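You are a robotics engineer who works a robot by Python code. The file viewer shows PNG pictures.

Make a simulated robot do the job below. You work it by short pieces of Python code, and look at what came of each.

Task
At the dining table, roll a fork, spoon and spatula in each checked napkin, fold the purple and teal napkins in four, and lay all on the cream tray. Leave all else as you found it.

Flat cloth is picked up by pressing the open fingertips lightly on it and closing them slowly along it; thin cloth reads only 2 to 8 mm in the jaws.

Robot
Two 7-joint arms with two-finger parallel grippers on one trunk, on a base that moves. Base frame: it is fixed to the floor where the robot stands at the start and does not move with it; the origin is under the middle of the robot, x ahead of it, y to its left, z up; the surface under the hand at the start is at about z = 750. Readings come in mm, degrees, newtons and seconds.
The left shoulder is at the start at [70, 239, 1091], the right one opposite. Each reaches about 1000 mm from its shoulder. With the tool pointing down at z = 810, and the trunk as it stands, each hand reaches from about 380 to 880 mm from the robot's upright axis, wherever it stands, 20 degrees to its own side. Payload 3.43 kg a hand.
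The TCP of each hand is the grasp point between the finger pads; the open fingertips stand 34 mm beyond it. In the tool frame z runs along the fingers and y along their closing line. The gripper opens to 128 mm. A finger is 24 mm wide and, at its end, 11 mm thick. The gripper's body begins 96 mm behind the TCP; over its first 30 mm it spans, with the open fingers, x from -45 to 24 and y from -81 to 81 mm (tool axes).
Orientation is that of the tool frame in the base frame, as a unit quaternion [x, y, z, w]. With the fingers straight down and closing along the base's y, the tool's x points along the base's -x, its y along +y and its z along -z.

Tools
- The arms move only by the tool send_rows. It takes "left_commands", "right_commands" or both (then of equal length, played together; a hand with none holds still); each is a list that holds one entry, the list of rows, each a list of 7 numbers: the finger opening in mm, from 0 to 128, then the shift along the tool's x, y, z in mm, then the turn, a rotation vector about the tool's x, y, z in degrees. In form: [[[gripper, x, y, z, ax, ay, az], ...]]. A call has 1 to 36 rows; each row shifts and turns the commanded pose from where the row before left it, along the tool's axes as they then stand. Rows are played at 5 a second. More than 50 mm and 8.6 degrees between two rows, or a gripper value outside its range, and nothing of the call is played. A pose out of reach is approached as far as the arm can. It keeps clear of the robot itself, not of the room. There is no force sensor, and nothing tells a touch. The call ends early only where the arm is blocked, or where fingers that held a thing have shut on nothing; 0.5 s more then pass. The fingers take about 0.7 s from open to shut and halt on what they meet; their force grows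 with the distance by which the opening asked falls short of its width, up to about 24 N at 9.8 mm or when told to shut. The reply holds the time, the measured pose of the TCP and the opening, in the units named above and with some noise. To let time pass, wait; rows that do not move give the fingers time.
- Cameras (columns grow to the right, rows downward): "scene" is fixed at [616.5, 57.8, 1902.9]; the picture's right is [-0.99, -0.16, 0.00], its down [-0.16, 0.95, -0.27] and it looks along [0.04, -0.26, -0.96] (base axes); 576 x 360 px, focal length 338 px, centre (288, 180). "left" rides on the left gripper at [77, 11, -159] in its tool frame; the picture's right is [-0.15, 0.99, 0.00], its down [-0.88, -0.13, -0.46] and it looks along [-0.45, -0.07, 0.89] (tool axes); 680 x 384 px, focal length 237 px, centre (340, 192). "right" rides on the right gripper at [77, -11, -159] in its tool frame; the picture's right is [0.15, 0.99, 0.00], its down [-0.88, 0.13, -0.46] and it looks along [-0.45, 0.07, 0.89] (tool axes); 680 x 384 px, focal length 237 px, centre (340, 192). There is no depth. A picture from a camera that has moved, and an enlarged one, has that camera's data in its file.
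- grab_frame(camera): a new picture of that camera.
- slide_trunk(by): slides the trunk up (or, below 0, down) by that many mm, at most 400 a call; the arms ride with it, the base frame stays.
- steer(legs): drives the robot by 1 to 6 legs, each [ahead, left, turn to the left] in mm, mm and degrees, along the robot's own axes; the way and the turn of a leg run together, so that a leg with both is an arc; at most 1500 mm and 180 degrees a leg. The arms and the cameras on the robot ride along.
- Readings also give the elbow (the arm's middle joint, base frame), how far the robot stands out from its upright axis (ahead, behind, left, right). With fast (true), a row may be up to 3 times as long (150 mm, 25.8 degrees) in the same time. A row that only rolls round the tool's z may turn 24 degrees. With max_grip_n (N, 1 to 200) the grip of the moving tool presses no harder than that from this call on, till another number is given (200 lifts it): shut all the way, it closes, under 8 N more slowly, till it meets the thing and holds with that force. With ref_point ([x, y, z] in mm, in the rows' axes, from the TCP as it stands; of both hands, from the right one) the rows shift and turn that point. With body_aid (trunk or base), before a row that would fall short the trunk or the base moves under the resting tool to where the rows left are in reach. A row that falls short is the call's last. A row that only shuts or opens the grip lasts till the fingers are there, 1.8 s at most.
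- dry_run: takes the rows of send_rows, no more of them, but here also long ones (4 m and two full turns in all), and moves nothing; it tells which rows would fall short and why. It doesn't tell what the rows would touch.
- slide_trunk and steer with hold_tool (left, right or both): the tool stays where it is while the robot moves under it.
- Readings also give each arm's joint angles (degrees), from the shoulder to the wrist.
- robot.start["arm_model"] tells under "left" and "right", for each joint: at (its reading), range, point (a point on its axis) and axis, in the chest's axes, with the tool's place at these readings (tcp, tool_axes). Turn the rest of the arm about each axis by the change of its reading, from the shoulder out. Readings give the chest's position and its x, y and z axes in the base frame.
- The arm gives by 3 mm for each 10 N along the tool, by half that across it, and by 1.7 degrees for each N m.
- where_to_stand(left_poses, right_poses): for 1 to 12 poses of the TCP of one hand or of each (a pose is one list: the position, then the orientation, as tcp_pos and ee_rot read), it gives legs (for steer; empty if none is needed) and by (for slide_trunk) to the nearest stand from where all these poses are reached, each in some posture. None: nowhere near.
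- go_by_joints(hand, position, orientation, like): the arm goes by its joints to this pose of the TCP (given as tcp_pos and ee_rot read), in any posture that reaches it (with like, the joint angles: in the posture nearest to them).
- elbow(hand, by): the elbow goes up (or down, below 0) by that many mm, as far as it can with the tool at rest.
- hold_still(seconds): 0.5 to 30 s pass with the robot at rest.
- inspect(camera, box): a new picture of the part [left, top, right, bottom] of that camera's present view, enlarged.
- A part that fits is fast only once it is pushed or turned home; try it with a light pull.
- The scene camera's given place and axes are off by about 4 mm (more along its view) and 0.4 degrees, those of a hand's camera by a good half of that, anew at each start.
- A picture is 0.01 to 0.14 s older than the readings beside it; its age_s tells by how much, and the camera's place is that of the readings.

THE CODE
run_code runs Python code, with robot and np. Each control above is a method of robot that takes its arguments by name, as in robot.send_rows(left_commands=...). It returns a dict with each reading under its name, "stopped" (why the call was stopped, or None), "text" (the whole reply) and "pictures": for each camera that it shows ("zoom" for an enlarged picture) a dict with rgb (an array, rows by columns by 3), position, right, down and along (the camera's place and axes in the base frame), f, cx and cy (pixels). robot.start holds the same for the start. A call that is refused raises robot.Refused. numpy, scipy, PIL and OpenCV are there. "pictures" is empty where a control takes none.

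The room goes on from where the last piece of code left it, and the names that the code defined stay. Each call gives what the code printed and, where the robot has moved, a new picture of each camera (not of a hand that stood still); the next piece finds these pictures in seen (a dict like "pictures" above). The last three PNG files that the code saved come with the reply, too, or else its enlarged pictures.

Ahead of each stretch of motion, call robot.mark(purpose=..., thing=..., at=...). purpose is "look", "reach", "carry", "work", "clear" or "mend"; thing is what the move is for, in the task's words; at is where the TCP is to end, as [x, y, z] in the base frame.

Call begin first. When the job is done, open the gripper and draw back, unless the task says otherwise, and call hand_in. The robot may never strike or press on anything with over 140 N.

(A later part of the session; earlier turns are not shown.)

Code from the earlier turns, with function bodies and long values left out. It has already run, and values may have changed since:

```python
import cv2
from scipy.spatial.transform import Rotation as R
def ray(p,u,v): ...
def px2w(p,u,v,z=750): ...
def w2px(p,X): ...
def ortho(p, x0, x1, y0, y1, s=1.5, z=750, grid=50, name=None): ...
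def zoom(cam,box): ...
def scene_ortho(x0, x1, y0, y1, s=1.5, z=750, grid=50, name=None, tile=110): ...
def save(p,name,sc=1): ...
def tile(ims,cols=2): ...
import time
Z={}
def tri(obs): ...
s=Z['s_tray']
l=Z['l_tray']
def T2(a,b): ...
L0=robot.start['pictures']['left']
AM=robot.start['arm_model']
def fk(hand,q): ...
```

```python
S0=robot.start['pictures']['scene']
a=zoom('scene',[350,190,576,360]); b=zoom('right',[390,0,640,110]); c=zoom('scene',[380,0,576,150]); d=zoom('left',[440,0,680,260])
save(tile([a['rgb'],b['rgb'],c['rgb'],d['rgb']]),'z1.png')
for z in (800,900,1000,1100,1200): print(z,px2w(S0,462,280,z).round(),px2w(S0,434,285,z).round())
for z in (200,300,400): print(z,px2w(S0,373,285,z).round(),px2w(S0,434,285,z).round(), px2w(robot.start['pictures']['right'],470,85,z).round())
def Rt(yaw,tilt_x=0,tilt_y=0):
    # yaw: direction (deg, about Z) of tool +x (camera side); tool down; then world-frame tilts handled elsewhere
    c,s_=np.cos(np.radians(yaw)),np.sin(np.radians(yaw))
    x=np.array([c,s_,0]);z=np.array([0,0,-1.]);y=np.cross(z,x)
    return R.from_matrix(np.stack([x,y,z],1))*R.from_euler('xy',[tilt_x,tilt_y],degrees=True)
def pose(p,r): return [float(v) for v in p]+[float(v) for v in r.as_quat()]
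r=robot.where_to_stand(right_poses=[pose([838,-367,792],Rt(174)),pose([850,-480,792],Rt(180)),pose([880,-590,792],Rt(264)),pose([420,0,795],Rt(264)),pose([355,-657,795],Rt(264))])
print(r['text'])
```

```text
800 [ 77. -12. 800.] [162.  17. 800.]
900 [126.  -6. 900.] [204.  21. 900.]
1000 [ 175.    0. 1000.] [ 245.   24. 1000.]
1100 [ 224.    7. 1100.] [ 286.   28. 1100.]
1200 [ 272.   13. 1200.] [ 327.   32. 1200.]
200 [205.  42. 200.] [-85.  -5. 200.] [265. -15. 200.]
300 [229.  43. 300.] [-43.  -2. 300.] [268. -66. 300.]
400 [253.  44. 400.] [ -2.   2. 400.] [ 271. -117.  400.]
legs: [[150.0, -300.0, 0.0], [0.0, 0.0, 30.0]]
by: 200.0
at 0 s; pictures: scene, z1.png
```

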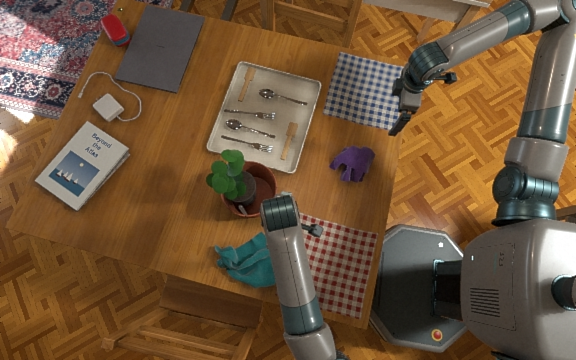

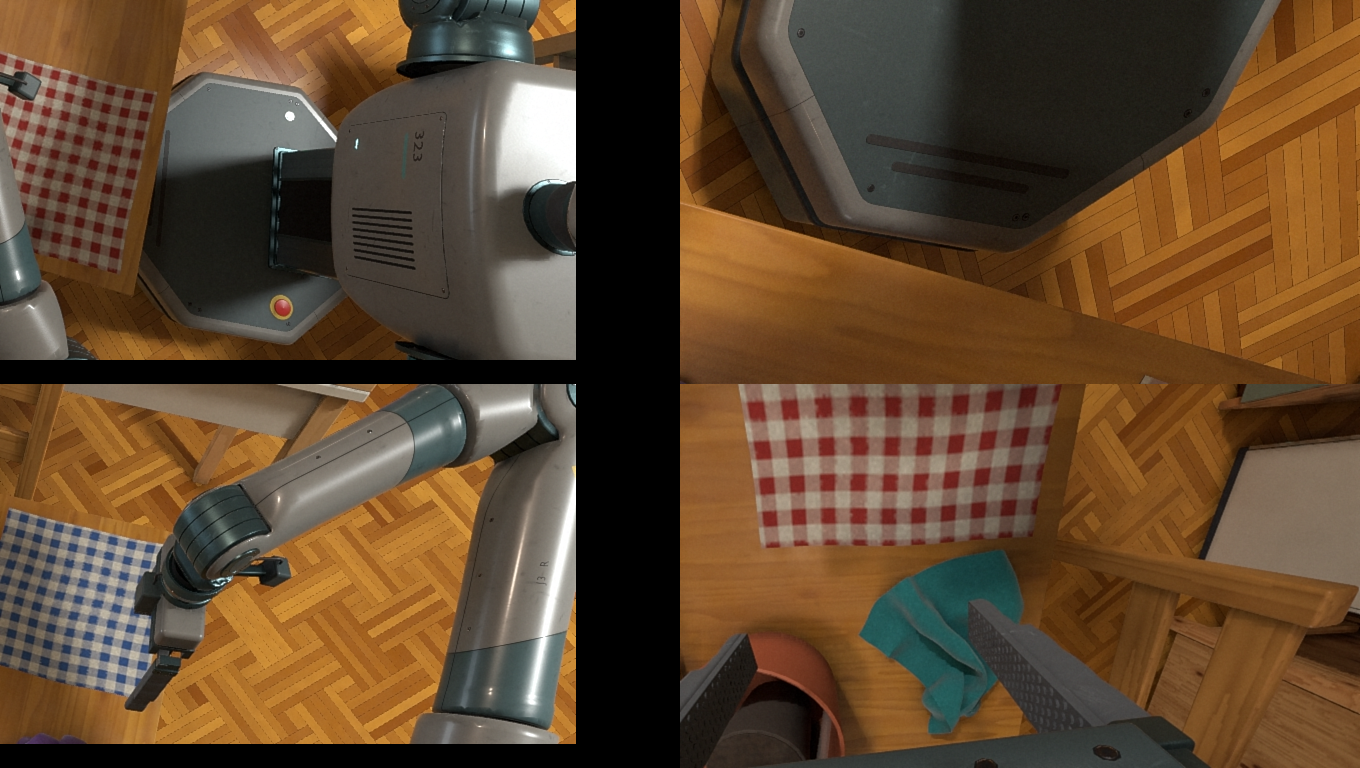

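```python
src='''
from scipy.optimize import least_squares
from scipy.interpolate import CubicSpline, PchipInterpolator
from scipy.spatial.transform import Slerp, RotationSpline
TH=-6.0
def Rz(a): return R.from_euler('z',a,degrees=True)
def Rax(ax,a):
    ax=np.array(ax,float); return R.from_rotvec(ax/np.linalg.norm(ax)*np.radians(a))
def ik(hand,p,r,base=(0,0,0),cz=1091,q0=None,w=0.02):
    Rb=Rz(base[2]); c=np.array([base[0],base[1],cz])+Rb.apply([7,0,0])
    pc=Rb.inv().apply(np.array(p,float)-c); Rc=(Rb.inv()*r).as_matrix()
    rng=np.array(AM[hand]['range']); lo,hi=rng[:,0]+2,rng[:,1]-2
    q0=np.clip(np.array(q0 if q0 is not None else AM[hand]['at'],float),lo+.1,hi-.1)
    def f(q):
        P,M,_,_=fk(hand,q)
        e=R.from_matrix(M@Rc.T).as_rotvec()
        return np.r_[P-pc,e*200,w*(q-q0)]
    s=least_squares(f,q0,bounds=(lo,hi),max_nfev=60)
    e=f(s.x); pts=fk(hand,s.x)[2]
    return s.x,np.linalg.norm(e[:6]),Rb.apply(pts)+c
ST={}
CMD={}
def upd(r):
    for k,v in r.items():
        if k not in('pictures','text'): ST[k]=v
    return r
def meas(h): return np.array(ST[h+'_tcp_pos'],float),R.from_quat(ST[h+'_ee_rot'])
def sync(h,g=None):
    p,r=meas(h); CMD[h]=[p,r,CMD[h][2] if (g is None and h in CMD) else (g if g is not None else 128)]
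def show():
    for h in('left','right'):
        p,r=meas(h); M=r.as_matrix()
        print(h,p.round(1),'err',(p-CMD[h][0]).round(1),'rot err %.1f'%np.degrees((r*CMD[h][1].inv()).magnitude()),'open',ST[h+'_opening'],'z',M[:,2].round(2),'x',M[:,0].round(2),'q',np.round(ST[h+'_joint angles']).astype(int).tolist(),'elb',ST[h+'_elbow'])
    print('t',ST['time'],'base',ST['robot x, y, heading'],'chest',ST['chest position'],'stopped',ST['stopped'])
def dense(start,wps,N=40):
    # start,wps: (p,r,g); smooth curve through the waypoints; returns dense samples by waypoint index
    P=np.array([start[0]]+[w[0] for w in wps],float); Rs=[start[1]]+[w[1] for w in wps]; G=np.array([start[2]]+[w[2] for w in wps],float)
    n=len(wps); t=np.arange(n+1); tt=np.linspace(0,n,n*N+1)
    d=np.maximum(np.linalg.norm(np.diff(P,axis=0),axis=1),1e-3)
    s=np.r_[0,np.cumsum(d)]; ss=np.interp(tt,t,s)
    Pp=PchipInterpolator(s,P)(ss) if n>1 else np.stack([np.interp(tt,t,P[:,k]) for k in range(3)],1)
    return Pp,Slerp(t,R.concatenate(Rs))(tt),np.interp(tt,t,G)
def plan(paths,v=40,w=7.5,wz=16,vend=None,n=None,ease=True,vs=None):
    # paths: {hand:[(p,r,g),...]} with equal numbers of waypoints; vs: speed (mm/row) per segment
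    N=40; D={h:dense(CMD[h],wp,N) for h,wp in paths.items()}
    cost=None
    for h,(P,Rr,G) in D.items():
        dp=np.linalg.norm(np.diff(P,axis=0),axis=1); rv=np.degrees((Rr[:-1].inv()*Rr[1:]).as_rotvec())
        vv=np.repeat(vs,N) if vs is not None else v
        c=np.maximum.reduce([dp/vv,np.linalg.norm(rv,axis=1)/w,np.abs(np.diff(G))/36.])
        cost=c if cost is None else np.maximum(cost,c)
    cost=np.maximum(cost,1e-6); C=np.r_[0,np.cumsum(cost)]; T=C[-1]
    if ease and T>2:
        m=int(np.ceil(T+1.0)) if n is None else n
        wt=np.ones(m); wt[0]=0.6; wt[-1]=0.4
    else:
        m=max(int(np.ceil(T)),1) if n is None else n; wt=np.ones(m)
    cs=np.cumsum(wt)/wt.sum()*T
    idx=np.interp(cs,C,np.arange(len(C))); out={}
    for h,(P,Rr,G) in D.items():
        k=np.arange(len(G)); Rs=Slerp(k,Rr)(np.clip(idx,0,k[-1]))
        out[h]=[(np.array([np.interp(i,k,P[:,a]) for a in range(3)]),Rs[j],float(np.interp(i,k,G))) for j,i in enumerate(idx)]
    return out
def torows(start,seq):
    p,r=start[0],start[1]; rows=[]
    for P,Rr,g in seq:
        d=r.inv().apply(P-p); a=np.degrees((r.inv()*Rr).as_rotvec())
        rows.append([float(np.clip(g,0,128))]+[float(x) for x in d]+[float(x) for x in a]); p,r=P,Rr
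    return rows
def dry(seqs):
    kw={}
    for h,s in seqs.items():
        st=int(np.ceil(len(s)/36)); s2=s[::-1][::st][::-1]
        kw[h+'_commands']=[torows(CMD[h],s2)]
    r=robot.dry_run(**kw); print('DRY:',r['text'][:900]); return r
def play(seqs,quiet=False,**kw):
    n=len(next(iter(seqs.values()))); nch=int(np.ceil(n/36)); sz=int(np.ceil(n/nch))
    for i in range(0,n,sz):
        k={h+'_commands':[torows(CMD[h],s[i:i+sz])] for h,s in seqs.items()}
        r=upd(robot.send_rows(**k,**kw))
        for h,s in seqs.items(): CMD[h]=list(s[i:i+sz][-1])
        if r['stopped']:
            print('STOPPED',r['stopped']); print(r['text'][:600])
            for h in seqs: sync(h)
            show(); raise RuntimeError('stopped')
    if not quiet: show()
    return r
def cat(*ss):
    return {h:sum([s[h] for s in ss],[]) for h in ss[0]}
def move(paths,quiet=False,kw={},**k): return play(plan(paths,**k),quiet=quiet,**kw)
def grip(gs,n=1,quiet=True,**kw):
    seqs={h:[(CMD[h][0],CMD[h][1],CMD[h][2]+(g-CMD[h][2])*(i+1)/n) for i in range(n)] for h,g in gs.items()}
    return play(seqs,quiet=quiet,**kw)
def tip(p,r): return np.array(p,float)-r.apply([0,0,34.])   # TCP for a fingertip-centre position
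def mark(purpose,thing,at): robot.mark(purpose=purpose,thing=thing,at=[float(round(a,1)) for a in at])
def cam(c): return robot.grab_frame(camera=c)['pictures'][c]
'''
exec(src); open('helpers.py','w').write(src)
upd(robot.start); sync('left',128); sync('right',128); show()
tg={'forkL':([838,-367,792],174),'spoonL':([815,-418,792],174),'spat1':([690,-390,792],264),'forkR':([850,-480,792],180),'spoonR':([735,-565,792],175),'spat2':([882,-590,792],264),
'red264':([420,0,795],264),'red84':([420,0,795],84),'blue264':([355,-657,795],264),'blue84':([355,-657,795],84)}
for base,cz in [((90,-240,-5.5),1091),((100,-230,-5.5),1150)]:
    print(base,cz)
    for k,(p,yaw) in tg.items():
        q,e,pts=ik('right',p,Rt(yaw),base,cz)
        print(k,q.round(),round(e,1),'elbow',pts[3].round())
```

```text
left [651.9 -58.7 974.1] err [0. 0. 0.] rot err 0.0 open 128.0 z [ 0.  0. -1.] x [-1.  0.  0.] q [100, 4, -87, 72, 98, -97, 68] elb [493.0, 241.0, 1168.0]
right [ 368.4 -476.8  968.1] err [0. 0. 0.] rot err 0.0 open 128.0 z [-0.01  0.01 -1.  ] x [-1.    0.    0.01] q [10, 113, -7, 129, 111, -79, 34] elb [72.0, -635.0, 1259.0]
t 0.0 base [-3.8, -1.5, -0.3] chest [3.7, -2.3, 1090.9] stopped None
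(90, -240, -5.5) 1091
forkL [-64. 145.  47. 104. 102. -32.  60.] 176.0 elbow [ 454. -740. 1233.]
spoonL [-64. 145.  45. 102. 104. -36.  57.] 138.8 elbow [ 454. -741. 1233.]
spat1 [-64. 145.  47. 114.  98. -41. -20.] 96.3 elbow [ 454. -740. 1234.]
forkR [-64. 145.  42.  95. 108. -36.  42.] 131.6 elbow [ 454. -742. 1231.]
spoonR [-64. 145.  38.  96. 111. -47.  44.] 37.2 elbow [ 453. -743. 1229.]
spat2 [-64. 145.  36.  85. 116. -37. -56.] 117.1 elbow [ 453. -744. 1229.]
red264 [-64. 145.  61. 142.  93. -24.  12.] 335.5 elbow [ 454. -736. 1240.]
red84 [-64. 145.  59. 140. 108. -21. 170.] 338.6 elbow [ 454. -737. 1239.]
blue264 [ 21.  87. -34. 142.  84. -85. -36.] 25.8 elbow [ 140. -912. 1063.]
blue84 [-27. 105.   2. 142.  85. -64. 146.] 25.8 elbow [ 179. -902. 1179.]
(100, -230, -5.5) 1150
forkL [-64. 145.  41. 106.  99. -27.  62.] 192.1 elbow [ 464. -732. 1290.]
spoonL [-64. 145.  39. 104. 101. -29.  59.] 155.8 elbow [ 463. -733. 1289.]
spat1 [-64. 145.  39. 116.  93. -33. -17.] 114.8 elbow [ 463. -733. 1289.]
forkR [-64. 145.  36.  98. 106. -29.  44.] 148.8 elbow [ 463. -734. 1288.]
spoonR [-64. 145.  30. 100. 108. -36.  46.] 57.2 elbow [ 462. -736. 1285.]
spat2 [-64. 145.  30.  88. 115. -30. -55.] 135.2 elbow [ 462. -736. 1285.]
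red264 [-64. 145.  54. 142.  90. -21.   9.] 352.6 elbow [ 464. -728. 1296.]
red84 [  32.  -19.  -70.  100.   32. -113.  170.] 66.1 elbow [ 385. -324.  823.]
blue264 [  7.  87. -33. 142.  71. -76. -35.] 15.0 elbow [ 141. -901. 1119.]
blue84 [  4.  87. -30. 142.  71. -77. 145.] 15.0 elbow [ 140. -901. 1117.]
at 0 s; pictures: none, as the robot has not moved
```

```python
QF=[95,30,60,70,-80,-95,0]
def ikm(hand,p,r,base,cz,seeds=None):
    best=None
    sg=1 if hand=='left' else -1
    for q0 in seeds or ([100,20,-70*sg,70,90*sg,-90,0],[100,20,70*sg,70,90*sg,90,0],[100,20,-70*sg,70,-90*sg,90,0]):
        x=ik(hand,p,r,base,cz,q0)
        if best is None or x[1]<best[1]-0.5: best=x
    return best
print(fk('left',[100,20,-70,70,90,-90,0])[2].round(), fk('right',[100,20,70,70,-90,-90,0])[2].round(), fk('right',[100,20,-70,70,90,-90,0])[2].round())
for base,cz in [((90,-240,-5.5),1091),((100,-230,-5.5),1150)]:
    print(base,cz)
    for k,(p,yaw) in tg.items():
        q,e,pts=ik('right',p,Rt(yaw),base,cz,[100,20,-70,70,90,-90,0])
        print(k,q.round(),round(e,1),'elbow',pts[3].round())
dry(plan({'right':[([600,-250,950],Rt(220),60),([600,-150,820],Rt(264),40)]}))
```

```text
[[ 66. 166.   0.]
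 [ 66. 242.   0.]
 [185. 286.  21.]
 [471. 360.  84.]
 [556. 303. 131.]
 [684. 140. 229.]
 [699. 122. 179.]] [[  66. -161.    1.]
 [  66. -237.    1.]
 [ 185. -281.   23.]
 [ 450. -412.   82.]
 [ 479. -515.  118.]
 [ 470. -731.  192.]
 [ 473. -749.  140.]] [[  66. -161.    1.]
 [  66. -237.    1.]
 [ 185. -281.   23.]
 [ 471. -355.   85.]
 [ 556. -298.  132.]
 [ 684. -135.  229.]
 [ 699. -117.  179.]]
(90, -240, -5.5) 1091
forkL [ 81.   9. -83.  55.  80. -90.  46.] 0.0 elbow [ 559. -558. 1034.]
spoonL [ 81.  17. -83.  65.  80. -91.  48.] 0.0 elbow [ 543. -619. 1030.]
spat1 [ 82.  26. -88.  97.  83. -89. -19.] 0.0 elbow [ 518. -681. 1036.]
forkR [ 82.  18. -82.  54.  81. -89.  30.] 0.0 elbow [ 543. -622. 1037.]
spoonR [ 79.  39. -82.  87.  82. -90.  46.] 0.0 elbow [ 461. -763. 1030.]
spat2 [ 83.  17. -83.  33.  83. -87. -74.] 0.0 elbow [ 546. -618. 1048.]
red264 [ 76. -21. -90.  99.  77. -94.  30.] 11.7 elbow [ 532. -336.  996.]
red84 [ 114.  -21. -121.   98.  135.  -39.  170.] 82.4 elbow [ 518. -339. 1237.]
blue264 [ 78.  88. -93. 142.  84. -82. -36.] 25.8 elbow [ 145. -913. 1082.]
blue84 [ 78.  88. -93. 142.  84. -82. 144.] 25.8 elbow [ 145. -913. 1082.]
(100, -230, -5.5) 1150
forkL [ 77.  10. -84.  56.  77. -86.  46.] 0.0 elbow [ 561. -558. 1059.]
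spoonL [ 76.  19. -83.  66.  77. -87.  48.] 0.0 elbow [ 543. -617. 1055.]
spat1 [ 77.  28. -91.  97.  78. -85. -19.] 0.0 elbow [ 518. -678. 1065.]
forkR [ 77.  19. -83.  55.  79. -85.  30.] 0.0 elbow [ 544. -620. 1063.]
spoonR [ 74.  40. -83.  87.  78. -86.  45.] 0.0 elbow [ 459. -757. 1059.]
spat2 [ 79.  18. -84.  34.  82. -83. -74.] 0.0 elbow [ 548. -616. 1075.]
red264 [  62.  -21.  -90.   98.   65. -102.   27.] 1.9 elbow [ 509. -323.  969.]
red84 [ 104.  -21. -124.   95.  129.  -40.  170.] 90.1 elbow [ 548. -332. 1229.]
blue264 [ 70.  89. -98. 142.  71. -74. -34.] 15.0 elbow [ 148. -902. 1133.]
blue84 [ 70.  89. -97. 142.  71. -74. 146.] 15.0 elbow [ 148. -902. 1133.]
DRY: right hand would fall short: row 14, 15, 16 (row 14: joint 1, 2 at its end (1 is at the shoulder); short by 25.0 mm and 5.0 degrees; the last pose is in reach with the trunk moved by 100.0 mm; with body_aid the robot looks for a place from which the rows are in reach)
at 0 s; pictures: scene
```

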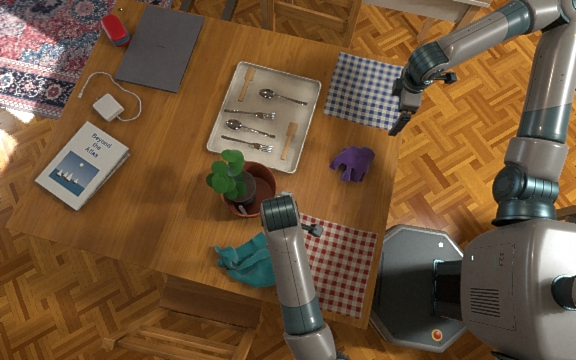

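```python
base=(100,-380,-5.5)
for h,tgs in {'left':{'spat1':([690,-390,793],84),'spoonL':([815,-418,793],174),'forkL':([838,-367,793],174),'red84':([529,-4,800],84),'red264':([529,-4,800],264)},
 'right':{'spat2':([882,-590,793],264),'spoonR':([735,-565,793],175),'forkR':([850,-480,793],180),'b264':([466,-665,800],264),'b84':([466,-665,800],84)}}.items():
    for k,(p,yaw) in tgs.items():
        q,e,pts=ik(h,p,Rt(yaw),base,1091,[95,20,-88,70,90,-92,0]); print(h,k,q.round(),round(e,1),pts[3].round())
q,e,pts=ik('right',[540,-300,970],Rt(269.5),(0,0,0),1091,[105,30,-88,100,90,-100,0]); print(q.round(),e,pts[3])
mark('reach','spatula',[540,-300,970])
r=upd(robot.go_by_joints(hand='right',position=[540,-300,970],orientation=Rt(269.5).as_quat().tolist(),like=[float(a) for a in q]))
CMD['right']=[np.array([540,-300,970.]),Rt(269.5),128]; show()
```

```text
left spat1 [ 85.  21. -93.  98.  85. -86. -13.] 0.0 [ 616.  -61. 1057.]
left spoonL [ 85.  11. -91.  66.  86. -87.  55.] 0.0 [ 624. -140. 1052.]
left forkL [ 85.  15. -91.  65.  86. -86.  50.] 0.0 [ 622. -108. 1053.]
left red84 [ 86.  82. -97. 134.  82. -83. -38.] 0.0 [ 326.  263. 1081.]
left red264 [ 84.  82. -95. 134.  82. -83. 142.] 0.0 [ 326.  263. 1079.]
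right spat2 [ 85.  11. -91.  44.  88. -85. -57.] 0.0 [ 569. -714. 1057.]
right spoonR [ 84.  28. -90.  90.  85. -87.  62.] 0.0 [ 525. -829. 1051.]
right forkR [ 85.   6. -91.  52.  87. -86.  41.] 0.0 [ 575. -675. 1054.]
right b264 [ 84.  57. -96. 142.  80. -86.  -4.] 0.0 [ 374. -989. 1066.]
right b84 [  47.   50.  -49.  142.   78. -113.  170.] 0.6 [ 350. -957.  910.]
[ 100.   55.  -85.  113.  101. -100.  -30.] 0.005453488549238489 [ 342.88384824 -567.60918623 1143.7747248 ]
left [651.9 -58.9 974. ] err [ 0.  -0.2 -0.1] rot err 0.1 open 128.0 z [-0.  0. -1.] x [-1.  0.  0.] q [100, 4, -87, 72, 98, -97, 68] elb [493.0, 240.0, 1168.0]
right [ 540.2 -300.5  969.7] err [ 0.2 -0.5 -0.3] rot err 0.3 open 128.0 z [-0.  0. -1.] x [-0.01 -1.   -0.  ] q [98, 54, -82, 113, 100, -101, -30] elb [343.0, -568.0, 1136.0]
t 5.7 base [-3.8, -1.5, -0.3] chest [4.8, -1.7, 1090.5] stopped None
at 6 s; pictures: scene, right
```

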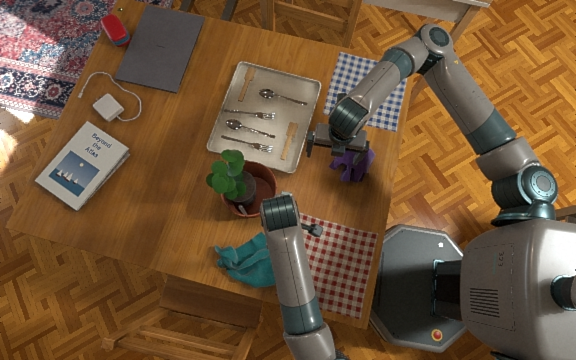

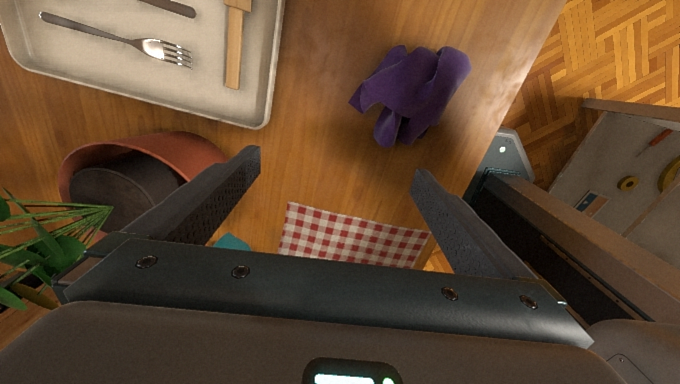

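```python
R1=seen['right']; S1=seen['scene']
Z['r_pl']=zoom('right',[0,120,260,330]); Z['r_tray']=zoom('right',[0,0,300,140]); Z['r_pur']=zoom('right',[330,30,490,160])
save(tile([Z['r_pl']['rgb'],Z['r_tray']['rgb'],Z['r_pur']['rgb'],Z['s_pot']['rgb']]),'z1.png')
# voxel carve of green
def green(p):
    h=cv2.cvtColor(p['rgb'],cv2.COLOR_RGB2HSV); return (h[...,0]>35)&(h[...,0]<80)&(h[...,1]>60)&(h[...,2]>15)
G=np.stack(np.meshgrid(np.arange(700,980,4),np.arange(-360,-100,4),np.arange(860,1200,4),indexing='ij'),-1).reshape(-1,3).astype(float)
ok=np.ones(len(G),bool)
for p in (Z['s_pot'],R1):
    uv=w2px(p,G).astype(int); H,W=p['rgb'].shape[:2]; ins=(uv[:,0]>=0)&(uv[:,0]<W)&(uv[:,1]>=0)&(uv[:,1]<H)
    m=np.zeros(len(G),bool); m[ins]=green(p)[uv[ins,1],uv[ins,0]]; ok&=m
P=G[ok]; print(len(P),P.min(0),P.max(0))
for z in range(860,1200,30):
    m=(P[:,2]>=z)&(P[:,2]<z+30)
    if m.any(): print(z,m.sum(),P[m].min(0)[:2],P[m].max(0)[:2])
```

```text
4430 [ 780. -248.  860.] [ 916. -128. 1004.]
860 697 [ 788. -200.] [ 916. -144.]
890 1034 [ 784. -216.] [ 912. -132.]
920 1685 [ 788. -236.] [ 892. -132.]
950 834 [ 784. -248.] [ 860. -128.]
980 180 [ 780. -220.] [ 832. -140.]
at 6 s; pictures: z1.png
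```

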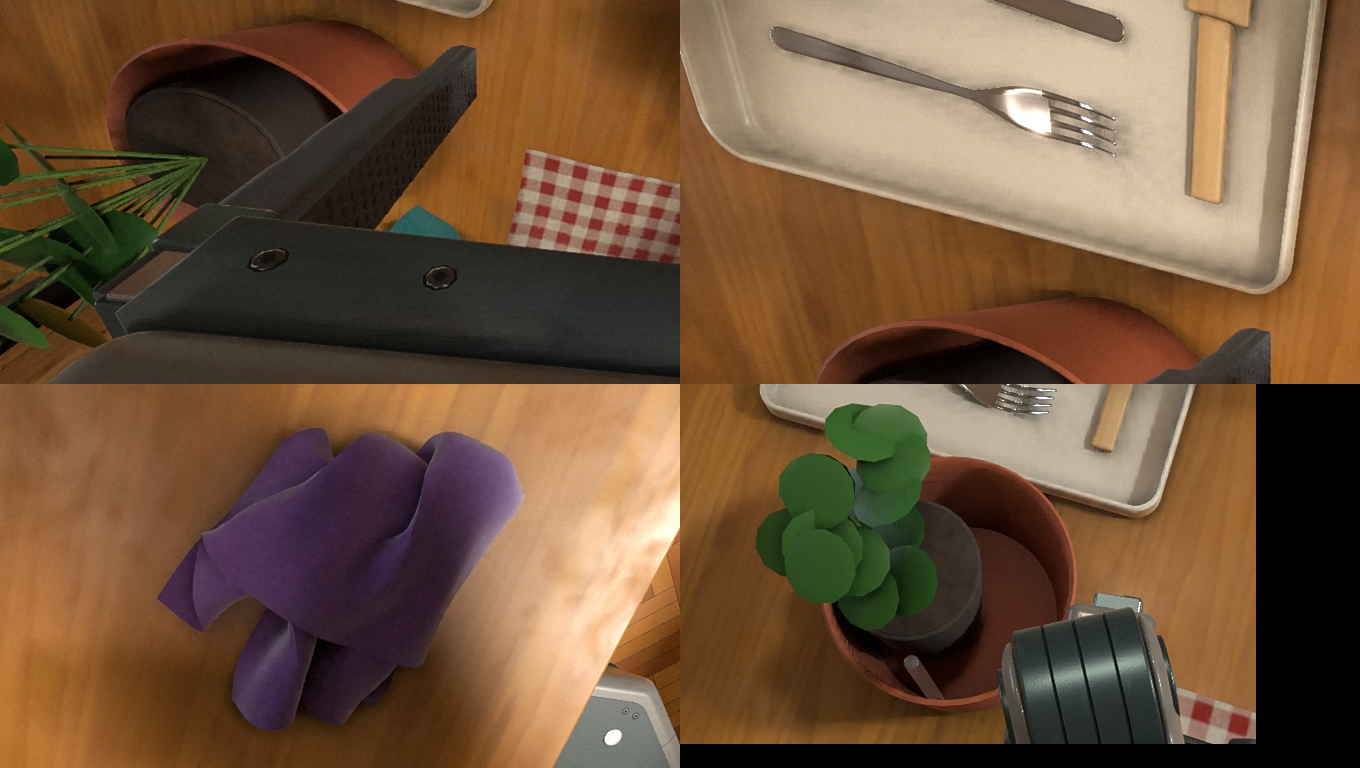

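```python
base=(100,-200,0)
for k,(p,yaw) in {'spat1':([690,-390,793],264),'spoonL':([815,-418,793],174),'forkL':([838,-367,793],174),'red84':([529,-20,800],84),'red264':([529,-20,800],264),'spat2':([882,-590,793],264),'spoonR':([735,-565,793],175),'forkR':([850,-480,793],180),'b264':([466,-665,800],264),'b84':([466,-665,800],84)}.items():
    q,e,pts=ik('right',p,Rt(yaw),base,1091,[95,20,-88,70,90,-92,0]); print(k,q.round(),round(e,1),pts[3].round())
mark('reach','spatula',[640,-500,970])
t0=time.time()
r=upd(robot.steer(legs=[[102,-198,0]],hold_tool='left')); print(r['text'],time.time()-t0)
sync('left');sync('right')
```

```text
spat1 [ 85.  39. -93. 105.  85. -85. -18.] 0.0 [ 524. -683. 1063.]
spoonL [ 84.  31. -90.  76.  86. -86.  51.] 0.0 [ 555. -632. 1056.]
forkL [ 85.  24. -90.  68.  87. -86.  51.] 0.0 [ 577. -580. 1055.]
red84 [ 123.  -21. -134.   98.  142.  -36.  170.] 25.8 [ 512. -261. 1290.]
red264 [ 85.  -7. -94.  99.  84. -88.  22.] 0.0 [ 592. -352. 1052.]
spat2 [ 85.  33. -90.  47.  89. -85. -70.] 0.0 [ 549. -642. 1059.]
spoonR [ 84.  52. -91.  93.  86. -84.  45.] 0.0 [ 459. -757. 1064.]
forkR [ 85.  32. -90.  65.  87. -85.  33.] 0.0 [ 552. -637. 1058.]
b264 [ 86.  91. -97. 133.  83. -82. -41.] 0.0 [ 199. -866. 1087.]
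b84 [ 86.  91. -97. 133.  83. -82. 139.] 0.0 [ 199. -866. 1087.]
time: 10.8
left_tcp_pos: [652.2, -56.5, 974.1]
left_ee_rot: [0.002, 1.0, 0.001, -0.002]
left_opening: 128.0
left_joint angles: [100.3, 34.5, -84.7, 109.5, 101.8, -97.6, 75.9]
left_elbow: [537.0, 259.0, 1162.0]
right_tcp_pos: [642.5, -495.8, 970.2]
right_ee_rot: [-0.704, 0.71, 0.002, 0.001]
right_opening: 128.0
right_joint angles: [98.3, 54.2, -82.2, 112.9, 100.2, -101.2, -29.6]
right_elbow: [446.0, -765.0, 1137.0]
trunk travel left (down, up): [-572.0, 368.0]
robot x, y, heading: [100.9, -199.1, 0.0]
stands out: [620.0, 300.0, 520.0, 640.0]
chest position: [106.9, -196.9, 1091.8]
chest axes: [[1.0, 0.0002, -0.0041], [-0.0002, 1.0, 0.0004], [0.0041, -0.0004, 1.0]] 1.2466917037963867
at 11 s; pictures: scene, right
```

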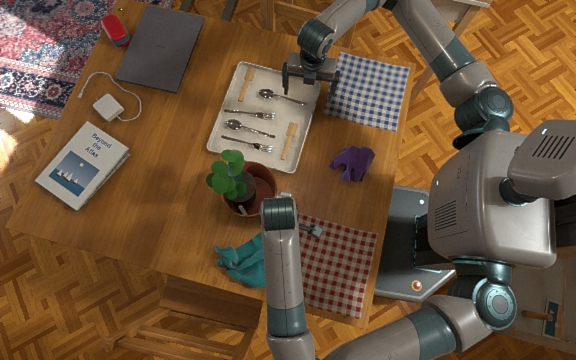

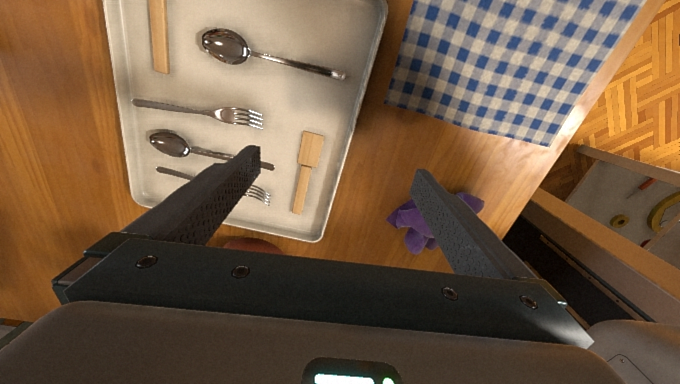

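```python
R2=seen['right']
Z['r_t2']=zoom('right',[100,0,390,164]); Z['r_t3']=zoom('right',[100,90,390,254])
save(Z['r_t2'],'z1.png',2); save(Z['r_t3'],'z2.png',2); save(Z['r_tray'],'z3.png',2)
```

```text
at 11 s; pictures: z1.png, z2.png, z3.png
```

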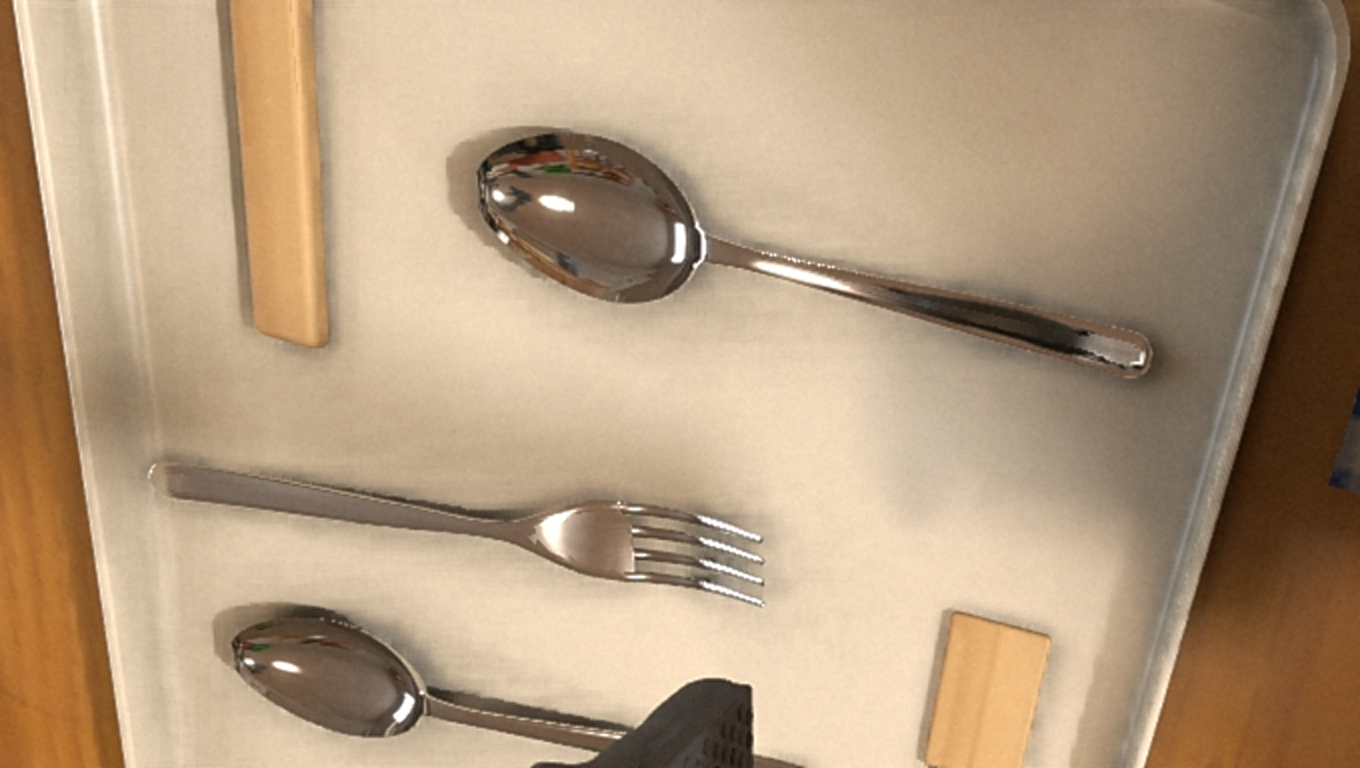

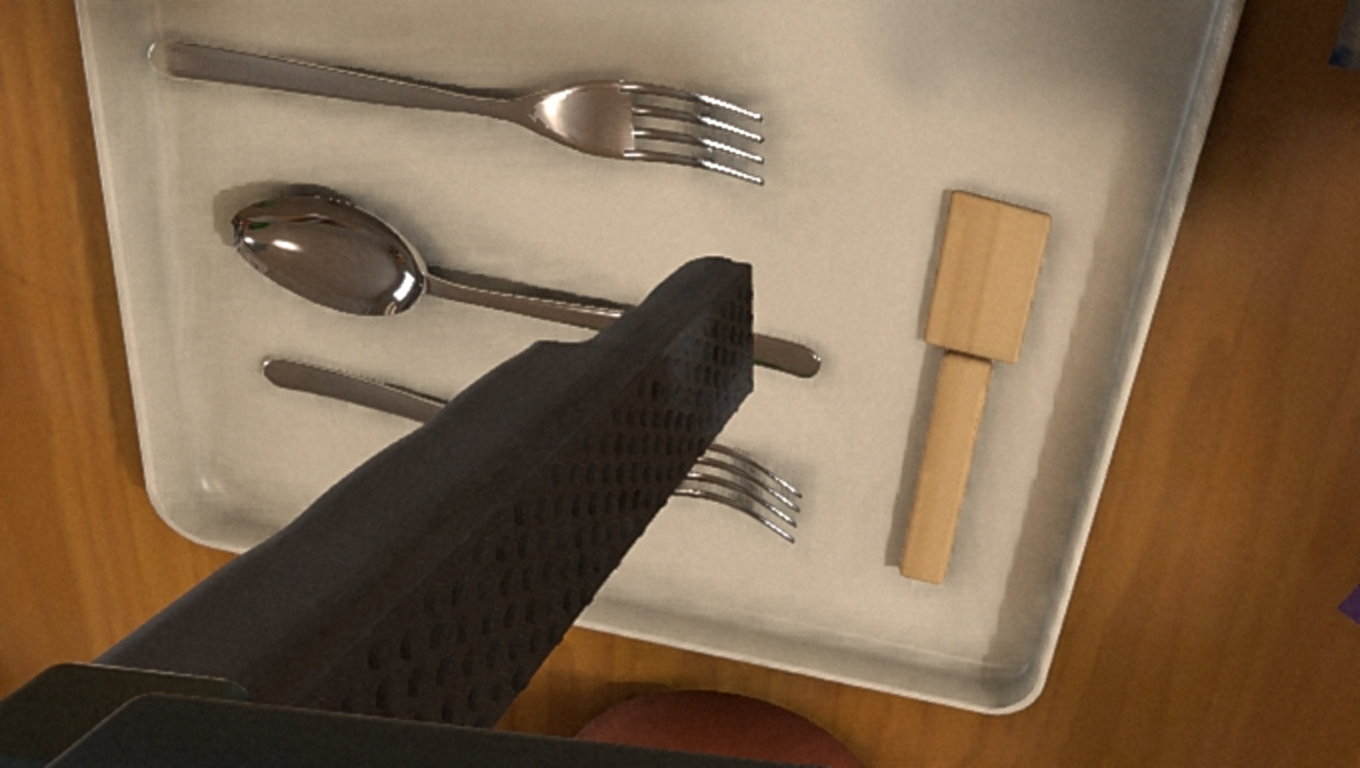

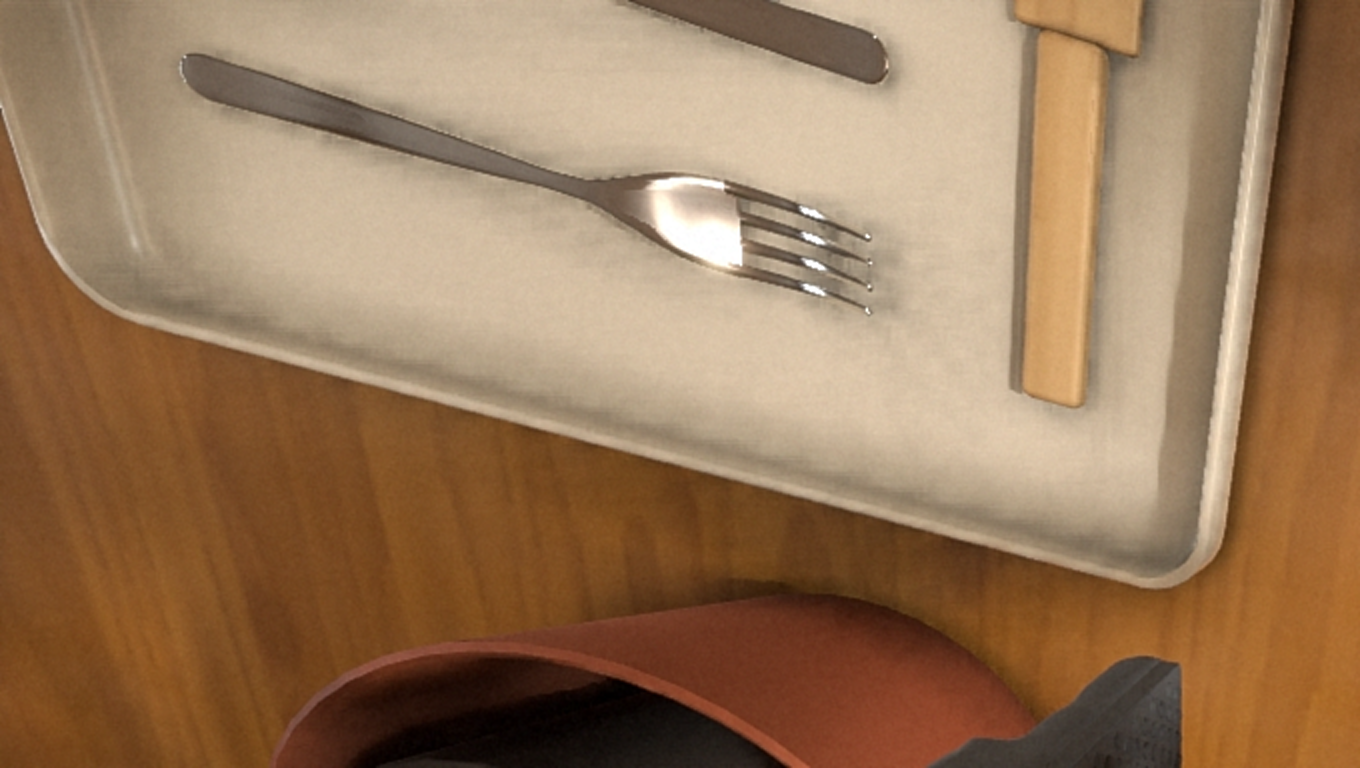

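```python
V={'s':Z['s_tray'],'l':Z['l_tray'],'a':Z['r_t2'],'b':Z['r_t3'],'c':Z['r_tray']}
def TT(**o): return tri([(V[k],u/2,v/2) for k,(u,v) in o.items()])
pts={
'spat1 blade NR':dict(s=(768,397),l=(457,148),b=(1051,214)),
'spat1 blade FR':dict(s=(721,386),l=(497,228),b=(953,191)),
'spat1 blade NL':dict(s=(750,471),l=(603,143),b=(1018,361),c=(1139,54)),
'spat1 blade FL':dict(s=(698,459),l=(637,219),b=(925,343),c=(1015,17)),
'spat1 hend top':dict(s=(680,601),l=(870,180),b=(922,579),c=(1050,402)),
'spoonR hend':dict(s=(821,282),l=(204,130),a=(1153,357)),
'spoonR neck':dict(s=(632,230),l=(362,437),a=(704,247)),
'spoonR tip':dict(s=(540,212),l=(452,547),a=(478,190)),
'forkR hend':dict(s=(340,320),a=(150,476)),
'forkR neck':dict(s=(512,339),l=(662,528),a=(510,531)),
'forkR tineR':dict(s=(634,335),l=(506,385),a=(762,541)),
'spoonL hend':dict(s=(636,473),l=(724,299),b=(821,361),c=(889,60)),
'spoonL neck':dict(s=(441,409),b=(427,285)),
'spoonL tip':dict(s=(350,392),b=(233,230)),
'forkL hend':dict(s=(323,470),b=(263,369),c=(180,68)),
'forkL neck':dict(s=(488,512),c=(590,191)),
'forkL tineR':dict(s=(620,525),l=(804,313),b=(801,496),c=(869,237)),
'spat2 hend':dict(s=(433,265),l=(645,622),a=(290,338)),
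}
for k,o in pts.items(): print(k,*TT(**o))
print('spat2 blade end',px2w(V['s'],502/2,75/2,760),'junction',px2w(V['s'],476/2,142/2,764))
```

```text
spat1 blade NR [ 664.8 -476.4  756.7] [1.8 1.3 1. ]
spat1 blade FR [ 696.7 -479.5  757.7] [2.6 1.7 1.3]
spat1 blade NL [ 670.  -423.7  757.1] [2.3 1.5 0.4 1.6]
spat1 blade FL [ 702.5 -426.8  758.1] [2.2 0.9 1.  2.1]
spat1 hend top [ 698.5 -330.1  761.4] [2.3 0.8 0.4 1.8]
spoonR hend [ 643.8 -563.6  756. ] [2.4 1.8 1.6]
spoonR neck [ 770.4 -573.5  770.9] [3.1 1.7 1.9]
spoonR tip [ 832.3 -578.8  767.2] [3.1 1.4 1.9]
forkR hend [ 949.7 -486.8  753.4] [2.5 2.5]
forkR neck [ 835.5 -487.   764.7] [3.6 2.7 1.9]
forkR tineR [ 755.  -497.5  774.2] [2.2 1.5 1.1]
spoonL hend [ 740.  -413.   755.3] [2.9 1.4 0.4 1.5]
spoonL neck [ 867.6 -427.9  768.1] [0.4 0.4]
spoonL tip [ 930.9 -434.8  760.5] [2.6 2.6]
forkL hend [ 937.5 -382.9  754.4] [2.9 1.4 2.4]
forkL neck [ 827.3 -369.2  758.5] [1.7 1.7]
forkL tineR [ 741.8 -368.5  774.6] [2.  0.9 0.6 1.6]
spat2 hend [ 895.7 -533.8  757.6] [2.2 1.1 2.1]
spat2 blade end [ 876.6732949 -676.3010741  760.       ] junction [ 883.14201844 -621.22581438  764.        ]
at 11 s; pictures: none, as the robot has not moved
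```

```python
CAL={'scene':np.zeros(6),'left':np.zeros(6),'right':np.zeros(6)}
def fix(p,name,c=None):
    c=CAL[name] if c is None else c
    M=np.stack([p['right'],p['down'],p['along']],1); M=R.from_matrix(M).as_matrix()
    M2=M@R.from_rotvec(np.radians(c[3:])).as_matrix()
    q=dict(p); q['position']=np.array(p['position'])+M@c[:3]; q['right'],q['down'],q['along']=M2.T
    return q
VN={'s':'scene','l':'left','a':'right','b':'right','c':'right'}
OBS=[[(V[k],VN[k],u/2,v/2) for k,(u,v) in o.items()] for k_,o in pts.items() if k_ not in('spoonL neck','spoonL tip','forkR neck','forkL neck','spat2 hend')]
flat=[[(Z['s_blue'],'scene',118,265),(Z['r_blue'],'right',454,365),(L0,'left',35,127),(R2,'right',385,103)],
 [(Z['s_blue'],'scene',180,42),(Z['r_blue'],'right',207,316)],
 [(Z['s_red'],'scene',383,82),(Z['r_red'],'right',426,39),(R1,'right',431,232)],
 [(Z['r_pl'],'right',527,150),(L0,'left',275,109)],
 [(Z['r_blue'],'right',499,120),(R2,'right',555,148)]]
allo=OBS+flat
X0=np.array([tri([(p,u,v) for p,n,u,v in o])[0] for o in allo])
def res(x):
    c={'scene':x[:6],'left':x[6:12],'right':x[12:18]}; zt=x[18]; X=x[19:].reshape(-1,3); r=[]
    for o,P in zip(allo,X):
        for p,n,u,v in o:
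            q=fix(p,n,c[n]); d=np.linalg.norm(P-q['position'])
            r+=list((w2px(q,P)-[u,v])*d/q['f']/0.9)
    r+=list((X[len(OBS):,2]-zt)/0.5)
    r+=list(x[:6]/[3,3,5,.3,.3,.3])+list(x[6:12]/[1.7,1.7,2.5,.18,.18,.18])+list(x[12:18]/[1.7,1.7,2.5,.18,.18,.18])+[(zt-751)/4]
    return np.array(r)
s_=least_squares(res,np.r_[np.zeros(18),751,X0.ravel()],loss='soft_l1')
x=s_.x; print(x[:19].round(2),np.sqrt(np.mean(s_.fun**2)))
CAL={'scene':x[:6],'left':x[6:12],'right':x[12:18]}
for k,o in pts.items(): print(k,*tri([(fix(V[j],VN[j]),u/2,v/2) for j,(u,v) in o.items()]))
print(x[19:].reshape(-1,3)[len(OBS):].round(1))
Vs=fix(V['s'],'scene')
print('spat2',px2w(Vs,502/2,75/2,757),px2w(Vs,476/2,142/2,760),px2w(Vs,433/2,265/2,761),px2w(fix(V['a'],'right'),292/2,338/2,761),px2w(fix(V['a'],'right'),275/2,0,761))
print('necks',px2w(Vs,441/2,409/2,770),px2w(Vs,488/2,512/2,766),px2w(Vs,512/2,339/2,766))
```

```text
[ 5.2000e-01  1.3000e-01 -4.1300e+00  1.4000e-01  3.0000e-02  1.0000e-02
  4.5000e-01 -1.7000e-01 -1.0600e+00  1.0000e-01 -5.0000e-02  6.0000e-02
  1.1500e+00 -2.7000e-01  2.7200e+00  1.0000e-01 -5.0000e-02 -2.0000e-01
  7.5226e+02] 1.0191858211771725
spat1 blade NR [ 663.8 -478.   757.6] [0.4 0.2 0.2]
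spat1 blade FR [ 695.6 -481.   758.6] [0.7 0.3 0.7]
spat1 blade NL [ 669.  -424.6  757.8] [1.7 1.2 0.5 0.3]
spat1 blade FL [ 701.4 -427.5  758.9] [0.4 1.3 0.9 0.4]
spat1 hend top [ 697.3 -331.2  761.6] [0.5 0.2 0.  0.4]
spoonR hend [ 642.8 -564.8  757.3] [0.4 0.5 0.1]
spoonR neck [ 769.1 -574.4  772.4] [0.5 0.2 0.3]
spoonR tip [ 830.9 -579.6  768.6] [0.3 0.3 0.1]
forkR hend [ 947.4 -487.8  756.7] [0.2 0.2]
forkR neck [ 834.2 -488.1  765.7] [1.6 2.2 0.8]
forkR tineR [ 753.7 -498.8  775.3] [0.6 0.2 0.5]
spoonL hend [ 738.7 -413.8  756. ] [0.5 0.6 0.3 0.4]
spoonL neck [ 865.5 -429.6  771.2] [1.3 1.3]
spoonL tip [ 928.7 -436.2  763.3] [0.5 0.5]
forkL hend [ 935.6 -383.5  755.6] [0.3 0.5 0.6]
forkL neck [ 825.6 -369.9  760.8] [0.5 0.5]
forkL tineR [ 740.5 -369.4  775. ] [0.4 0.3 0.2 0.7]
spat2 hend [ 894.4 -534.7  758.7] [0.7 1.4 1. ]
[[ 579.7 -536.8  752. ]
 [ 549.1 -816.   752.3]
 [ 335.2 -124.2  752. ]
 [ 611.7 -153.2  752.3]
 [ 295.2 -510.1  752.9]]
spat2 [ 877.65211208 -683.66076862  757.        ] [ 884.39979723 -628.69463049  760.        ] [ 894.34538999 -534.1753239   761.        ] [ 893.2563692  -534.48776022  761.        ] [ 881.94392574 -615.46839597  761.        ]
necks [ 866.99009472 -430.7791533   770.        ] [ 824.93999912 -368.39411284  766.        ] [ 832.47262564 -487.88878505  766.        ]
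at 11 s; pictures: none, as the robot has not moved
```

```python
_zoom=zoom
def zoom(c,box): return fix(_zoom(c,box),c)
def cam(c): return fix(robot.grab_frame(camera=c)['pictures'][c],c)
CMD['left'][2]=128;CMD['right'][2]=128
g1=np.array([689,-400.7,789.3])
s=plan({'right':[(g1+[-10,-20,100],Rt(264),70),(g1+[0,0,45],Rt(263.2),42)],'left':[([590,100,990],Rt(135),100),([530,250,1000],Rt(84),70)]})
print(len(s['right'])); dry(s)
mark('reach','spatula',g1)
play(s)
p=cam('right'); ortho(p,620,780,-500,-300,4,z=761,grid=20,name='o1.png')
```

```text
14
DRY: every row is in reach
left [528.8 250.8 999.9] err [-1.2  0.8 -0.1] rot err 0.2 open 69.0 z [ 0.  0. -1.] x [0.1  0.99 0.  ] q [96, 78, -71, 122, 105, -110, -49] elb [287.0, 457.0, 1116.1]
right [ 689.4 -401.6  833.7] err [ 0.4 -0.9 -0.6] rot err 0.3 open 43.6 z [-0. -0. -1.] x [-0.12 -0.99  0.  ] q [87, 41, -88, 106, 87, -90, -18] elb [516.0, -693.0, 1073.0]
t 15.2 base [100.8, -199.0, 0.0] chest [106.2, -195.4, 1092.4] stopped None
at 15 s; pictures: scene, right, left, o1.png
```

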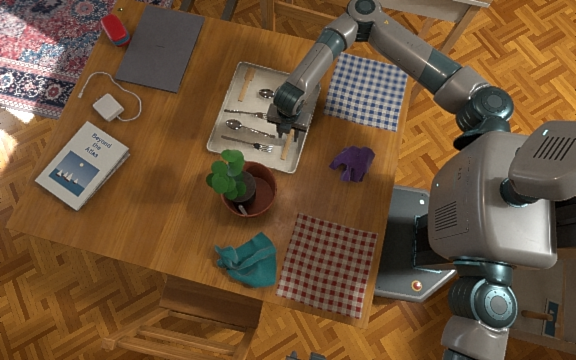

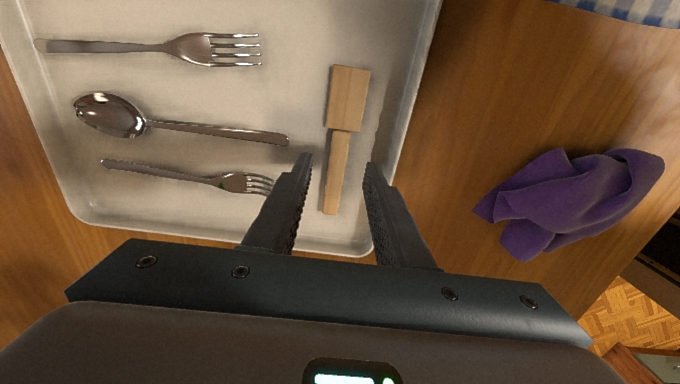

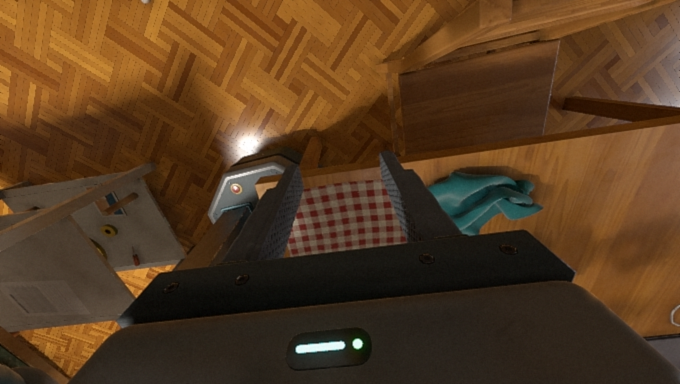

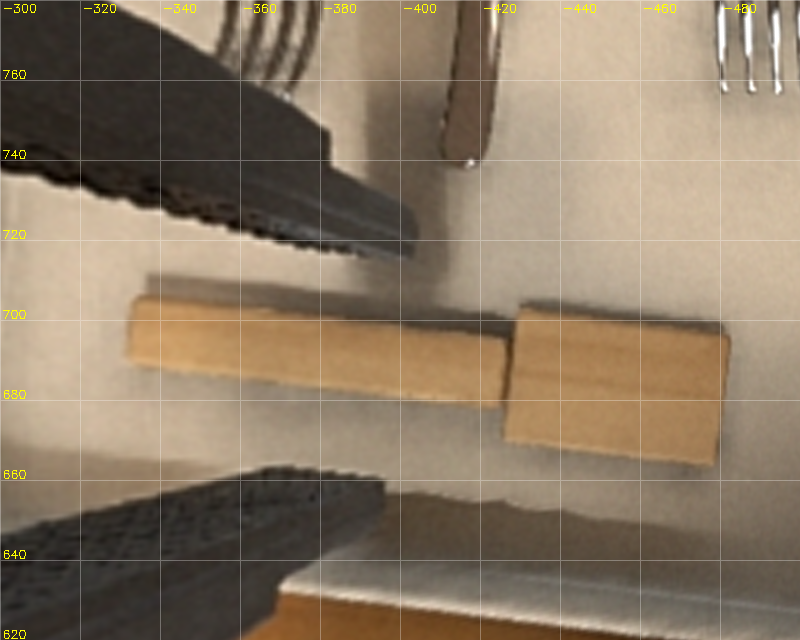

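```python
im=scene_ortho(300,920,-200,220,1.8,name='o1.png',grid=50,z=752)
Z['s_teal0']=zoom('scene',[200,225,310,295])
move({'right':[(g1,Rt(263.2),34)]},v=25)
r=grip({'right':0},max_grip_n=15,quiet=False)
```

```text
left [ 527.8  251.  1000.1] err [-2.2  1.   0.1] rot err 0.2 open 69.0 z [ 0.  0. -1.] x [0.1  0.99 0.  ] q [96, 78, -71, 122, 105, -110, -49] elb [287.0, 457.0, 1116.1]
right [ 688.9 -401.8  794.1] err [-0.1 -1.1  4.8] rot err 0.3 open 34.6 z [ 0. -0. -1.] x [-0.12 -0.99  0.  ] q [83, 41, -90, 106, 83, -87, -18] elb [514.0, -693.0, 1051.0]
t 16.2 base [100.8, -199.0, 0.0] chest [104.9, -195.1, 1092.7] stopped None
left [ 528.5  250.9 1000.1] err [-1.5  0.9  0.1] rot err 0.2 open 69.0 z [ 0.  0. -1.] x [0.1  0.99 0.  ] q [96, 78, -71, 122, 105, -110, -49] elb [287.0, 457.0, 1116.1]
right [ 689.5 -401.3  790.2] err [ 0.5 -0.6  0.9] rot err 0.2 open 17.2 z [-0. -0. -1.] x [-0.12 -0.99  0.  ] q [83, 41, -90, 106, 83, -87, -19] elb [514.0, -692.0, 1048.0]
t 17.4 base [100.8, -198.9, 0.0] chest [105.7, -195.2, 1092.4] stopped None
at 17 s; pictures: scene, right, o1.png
```

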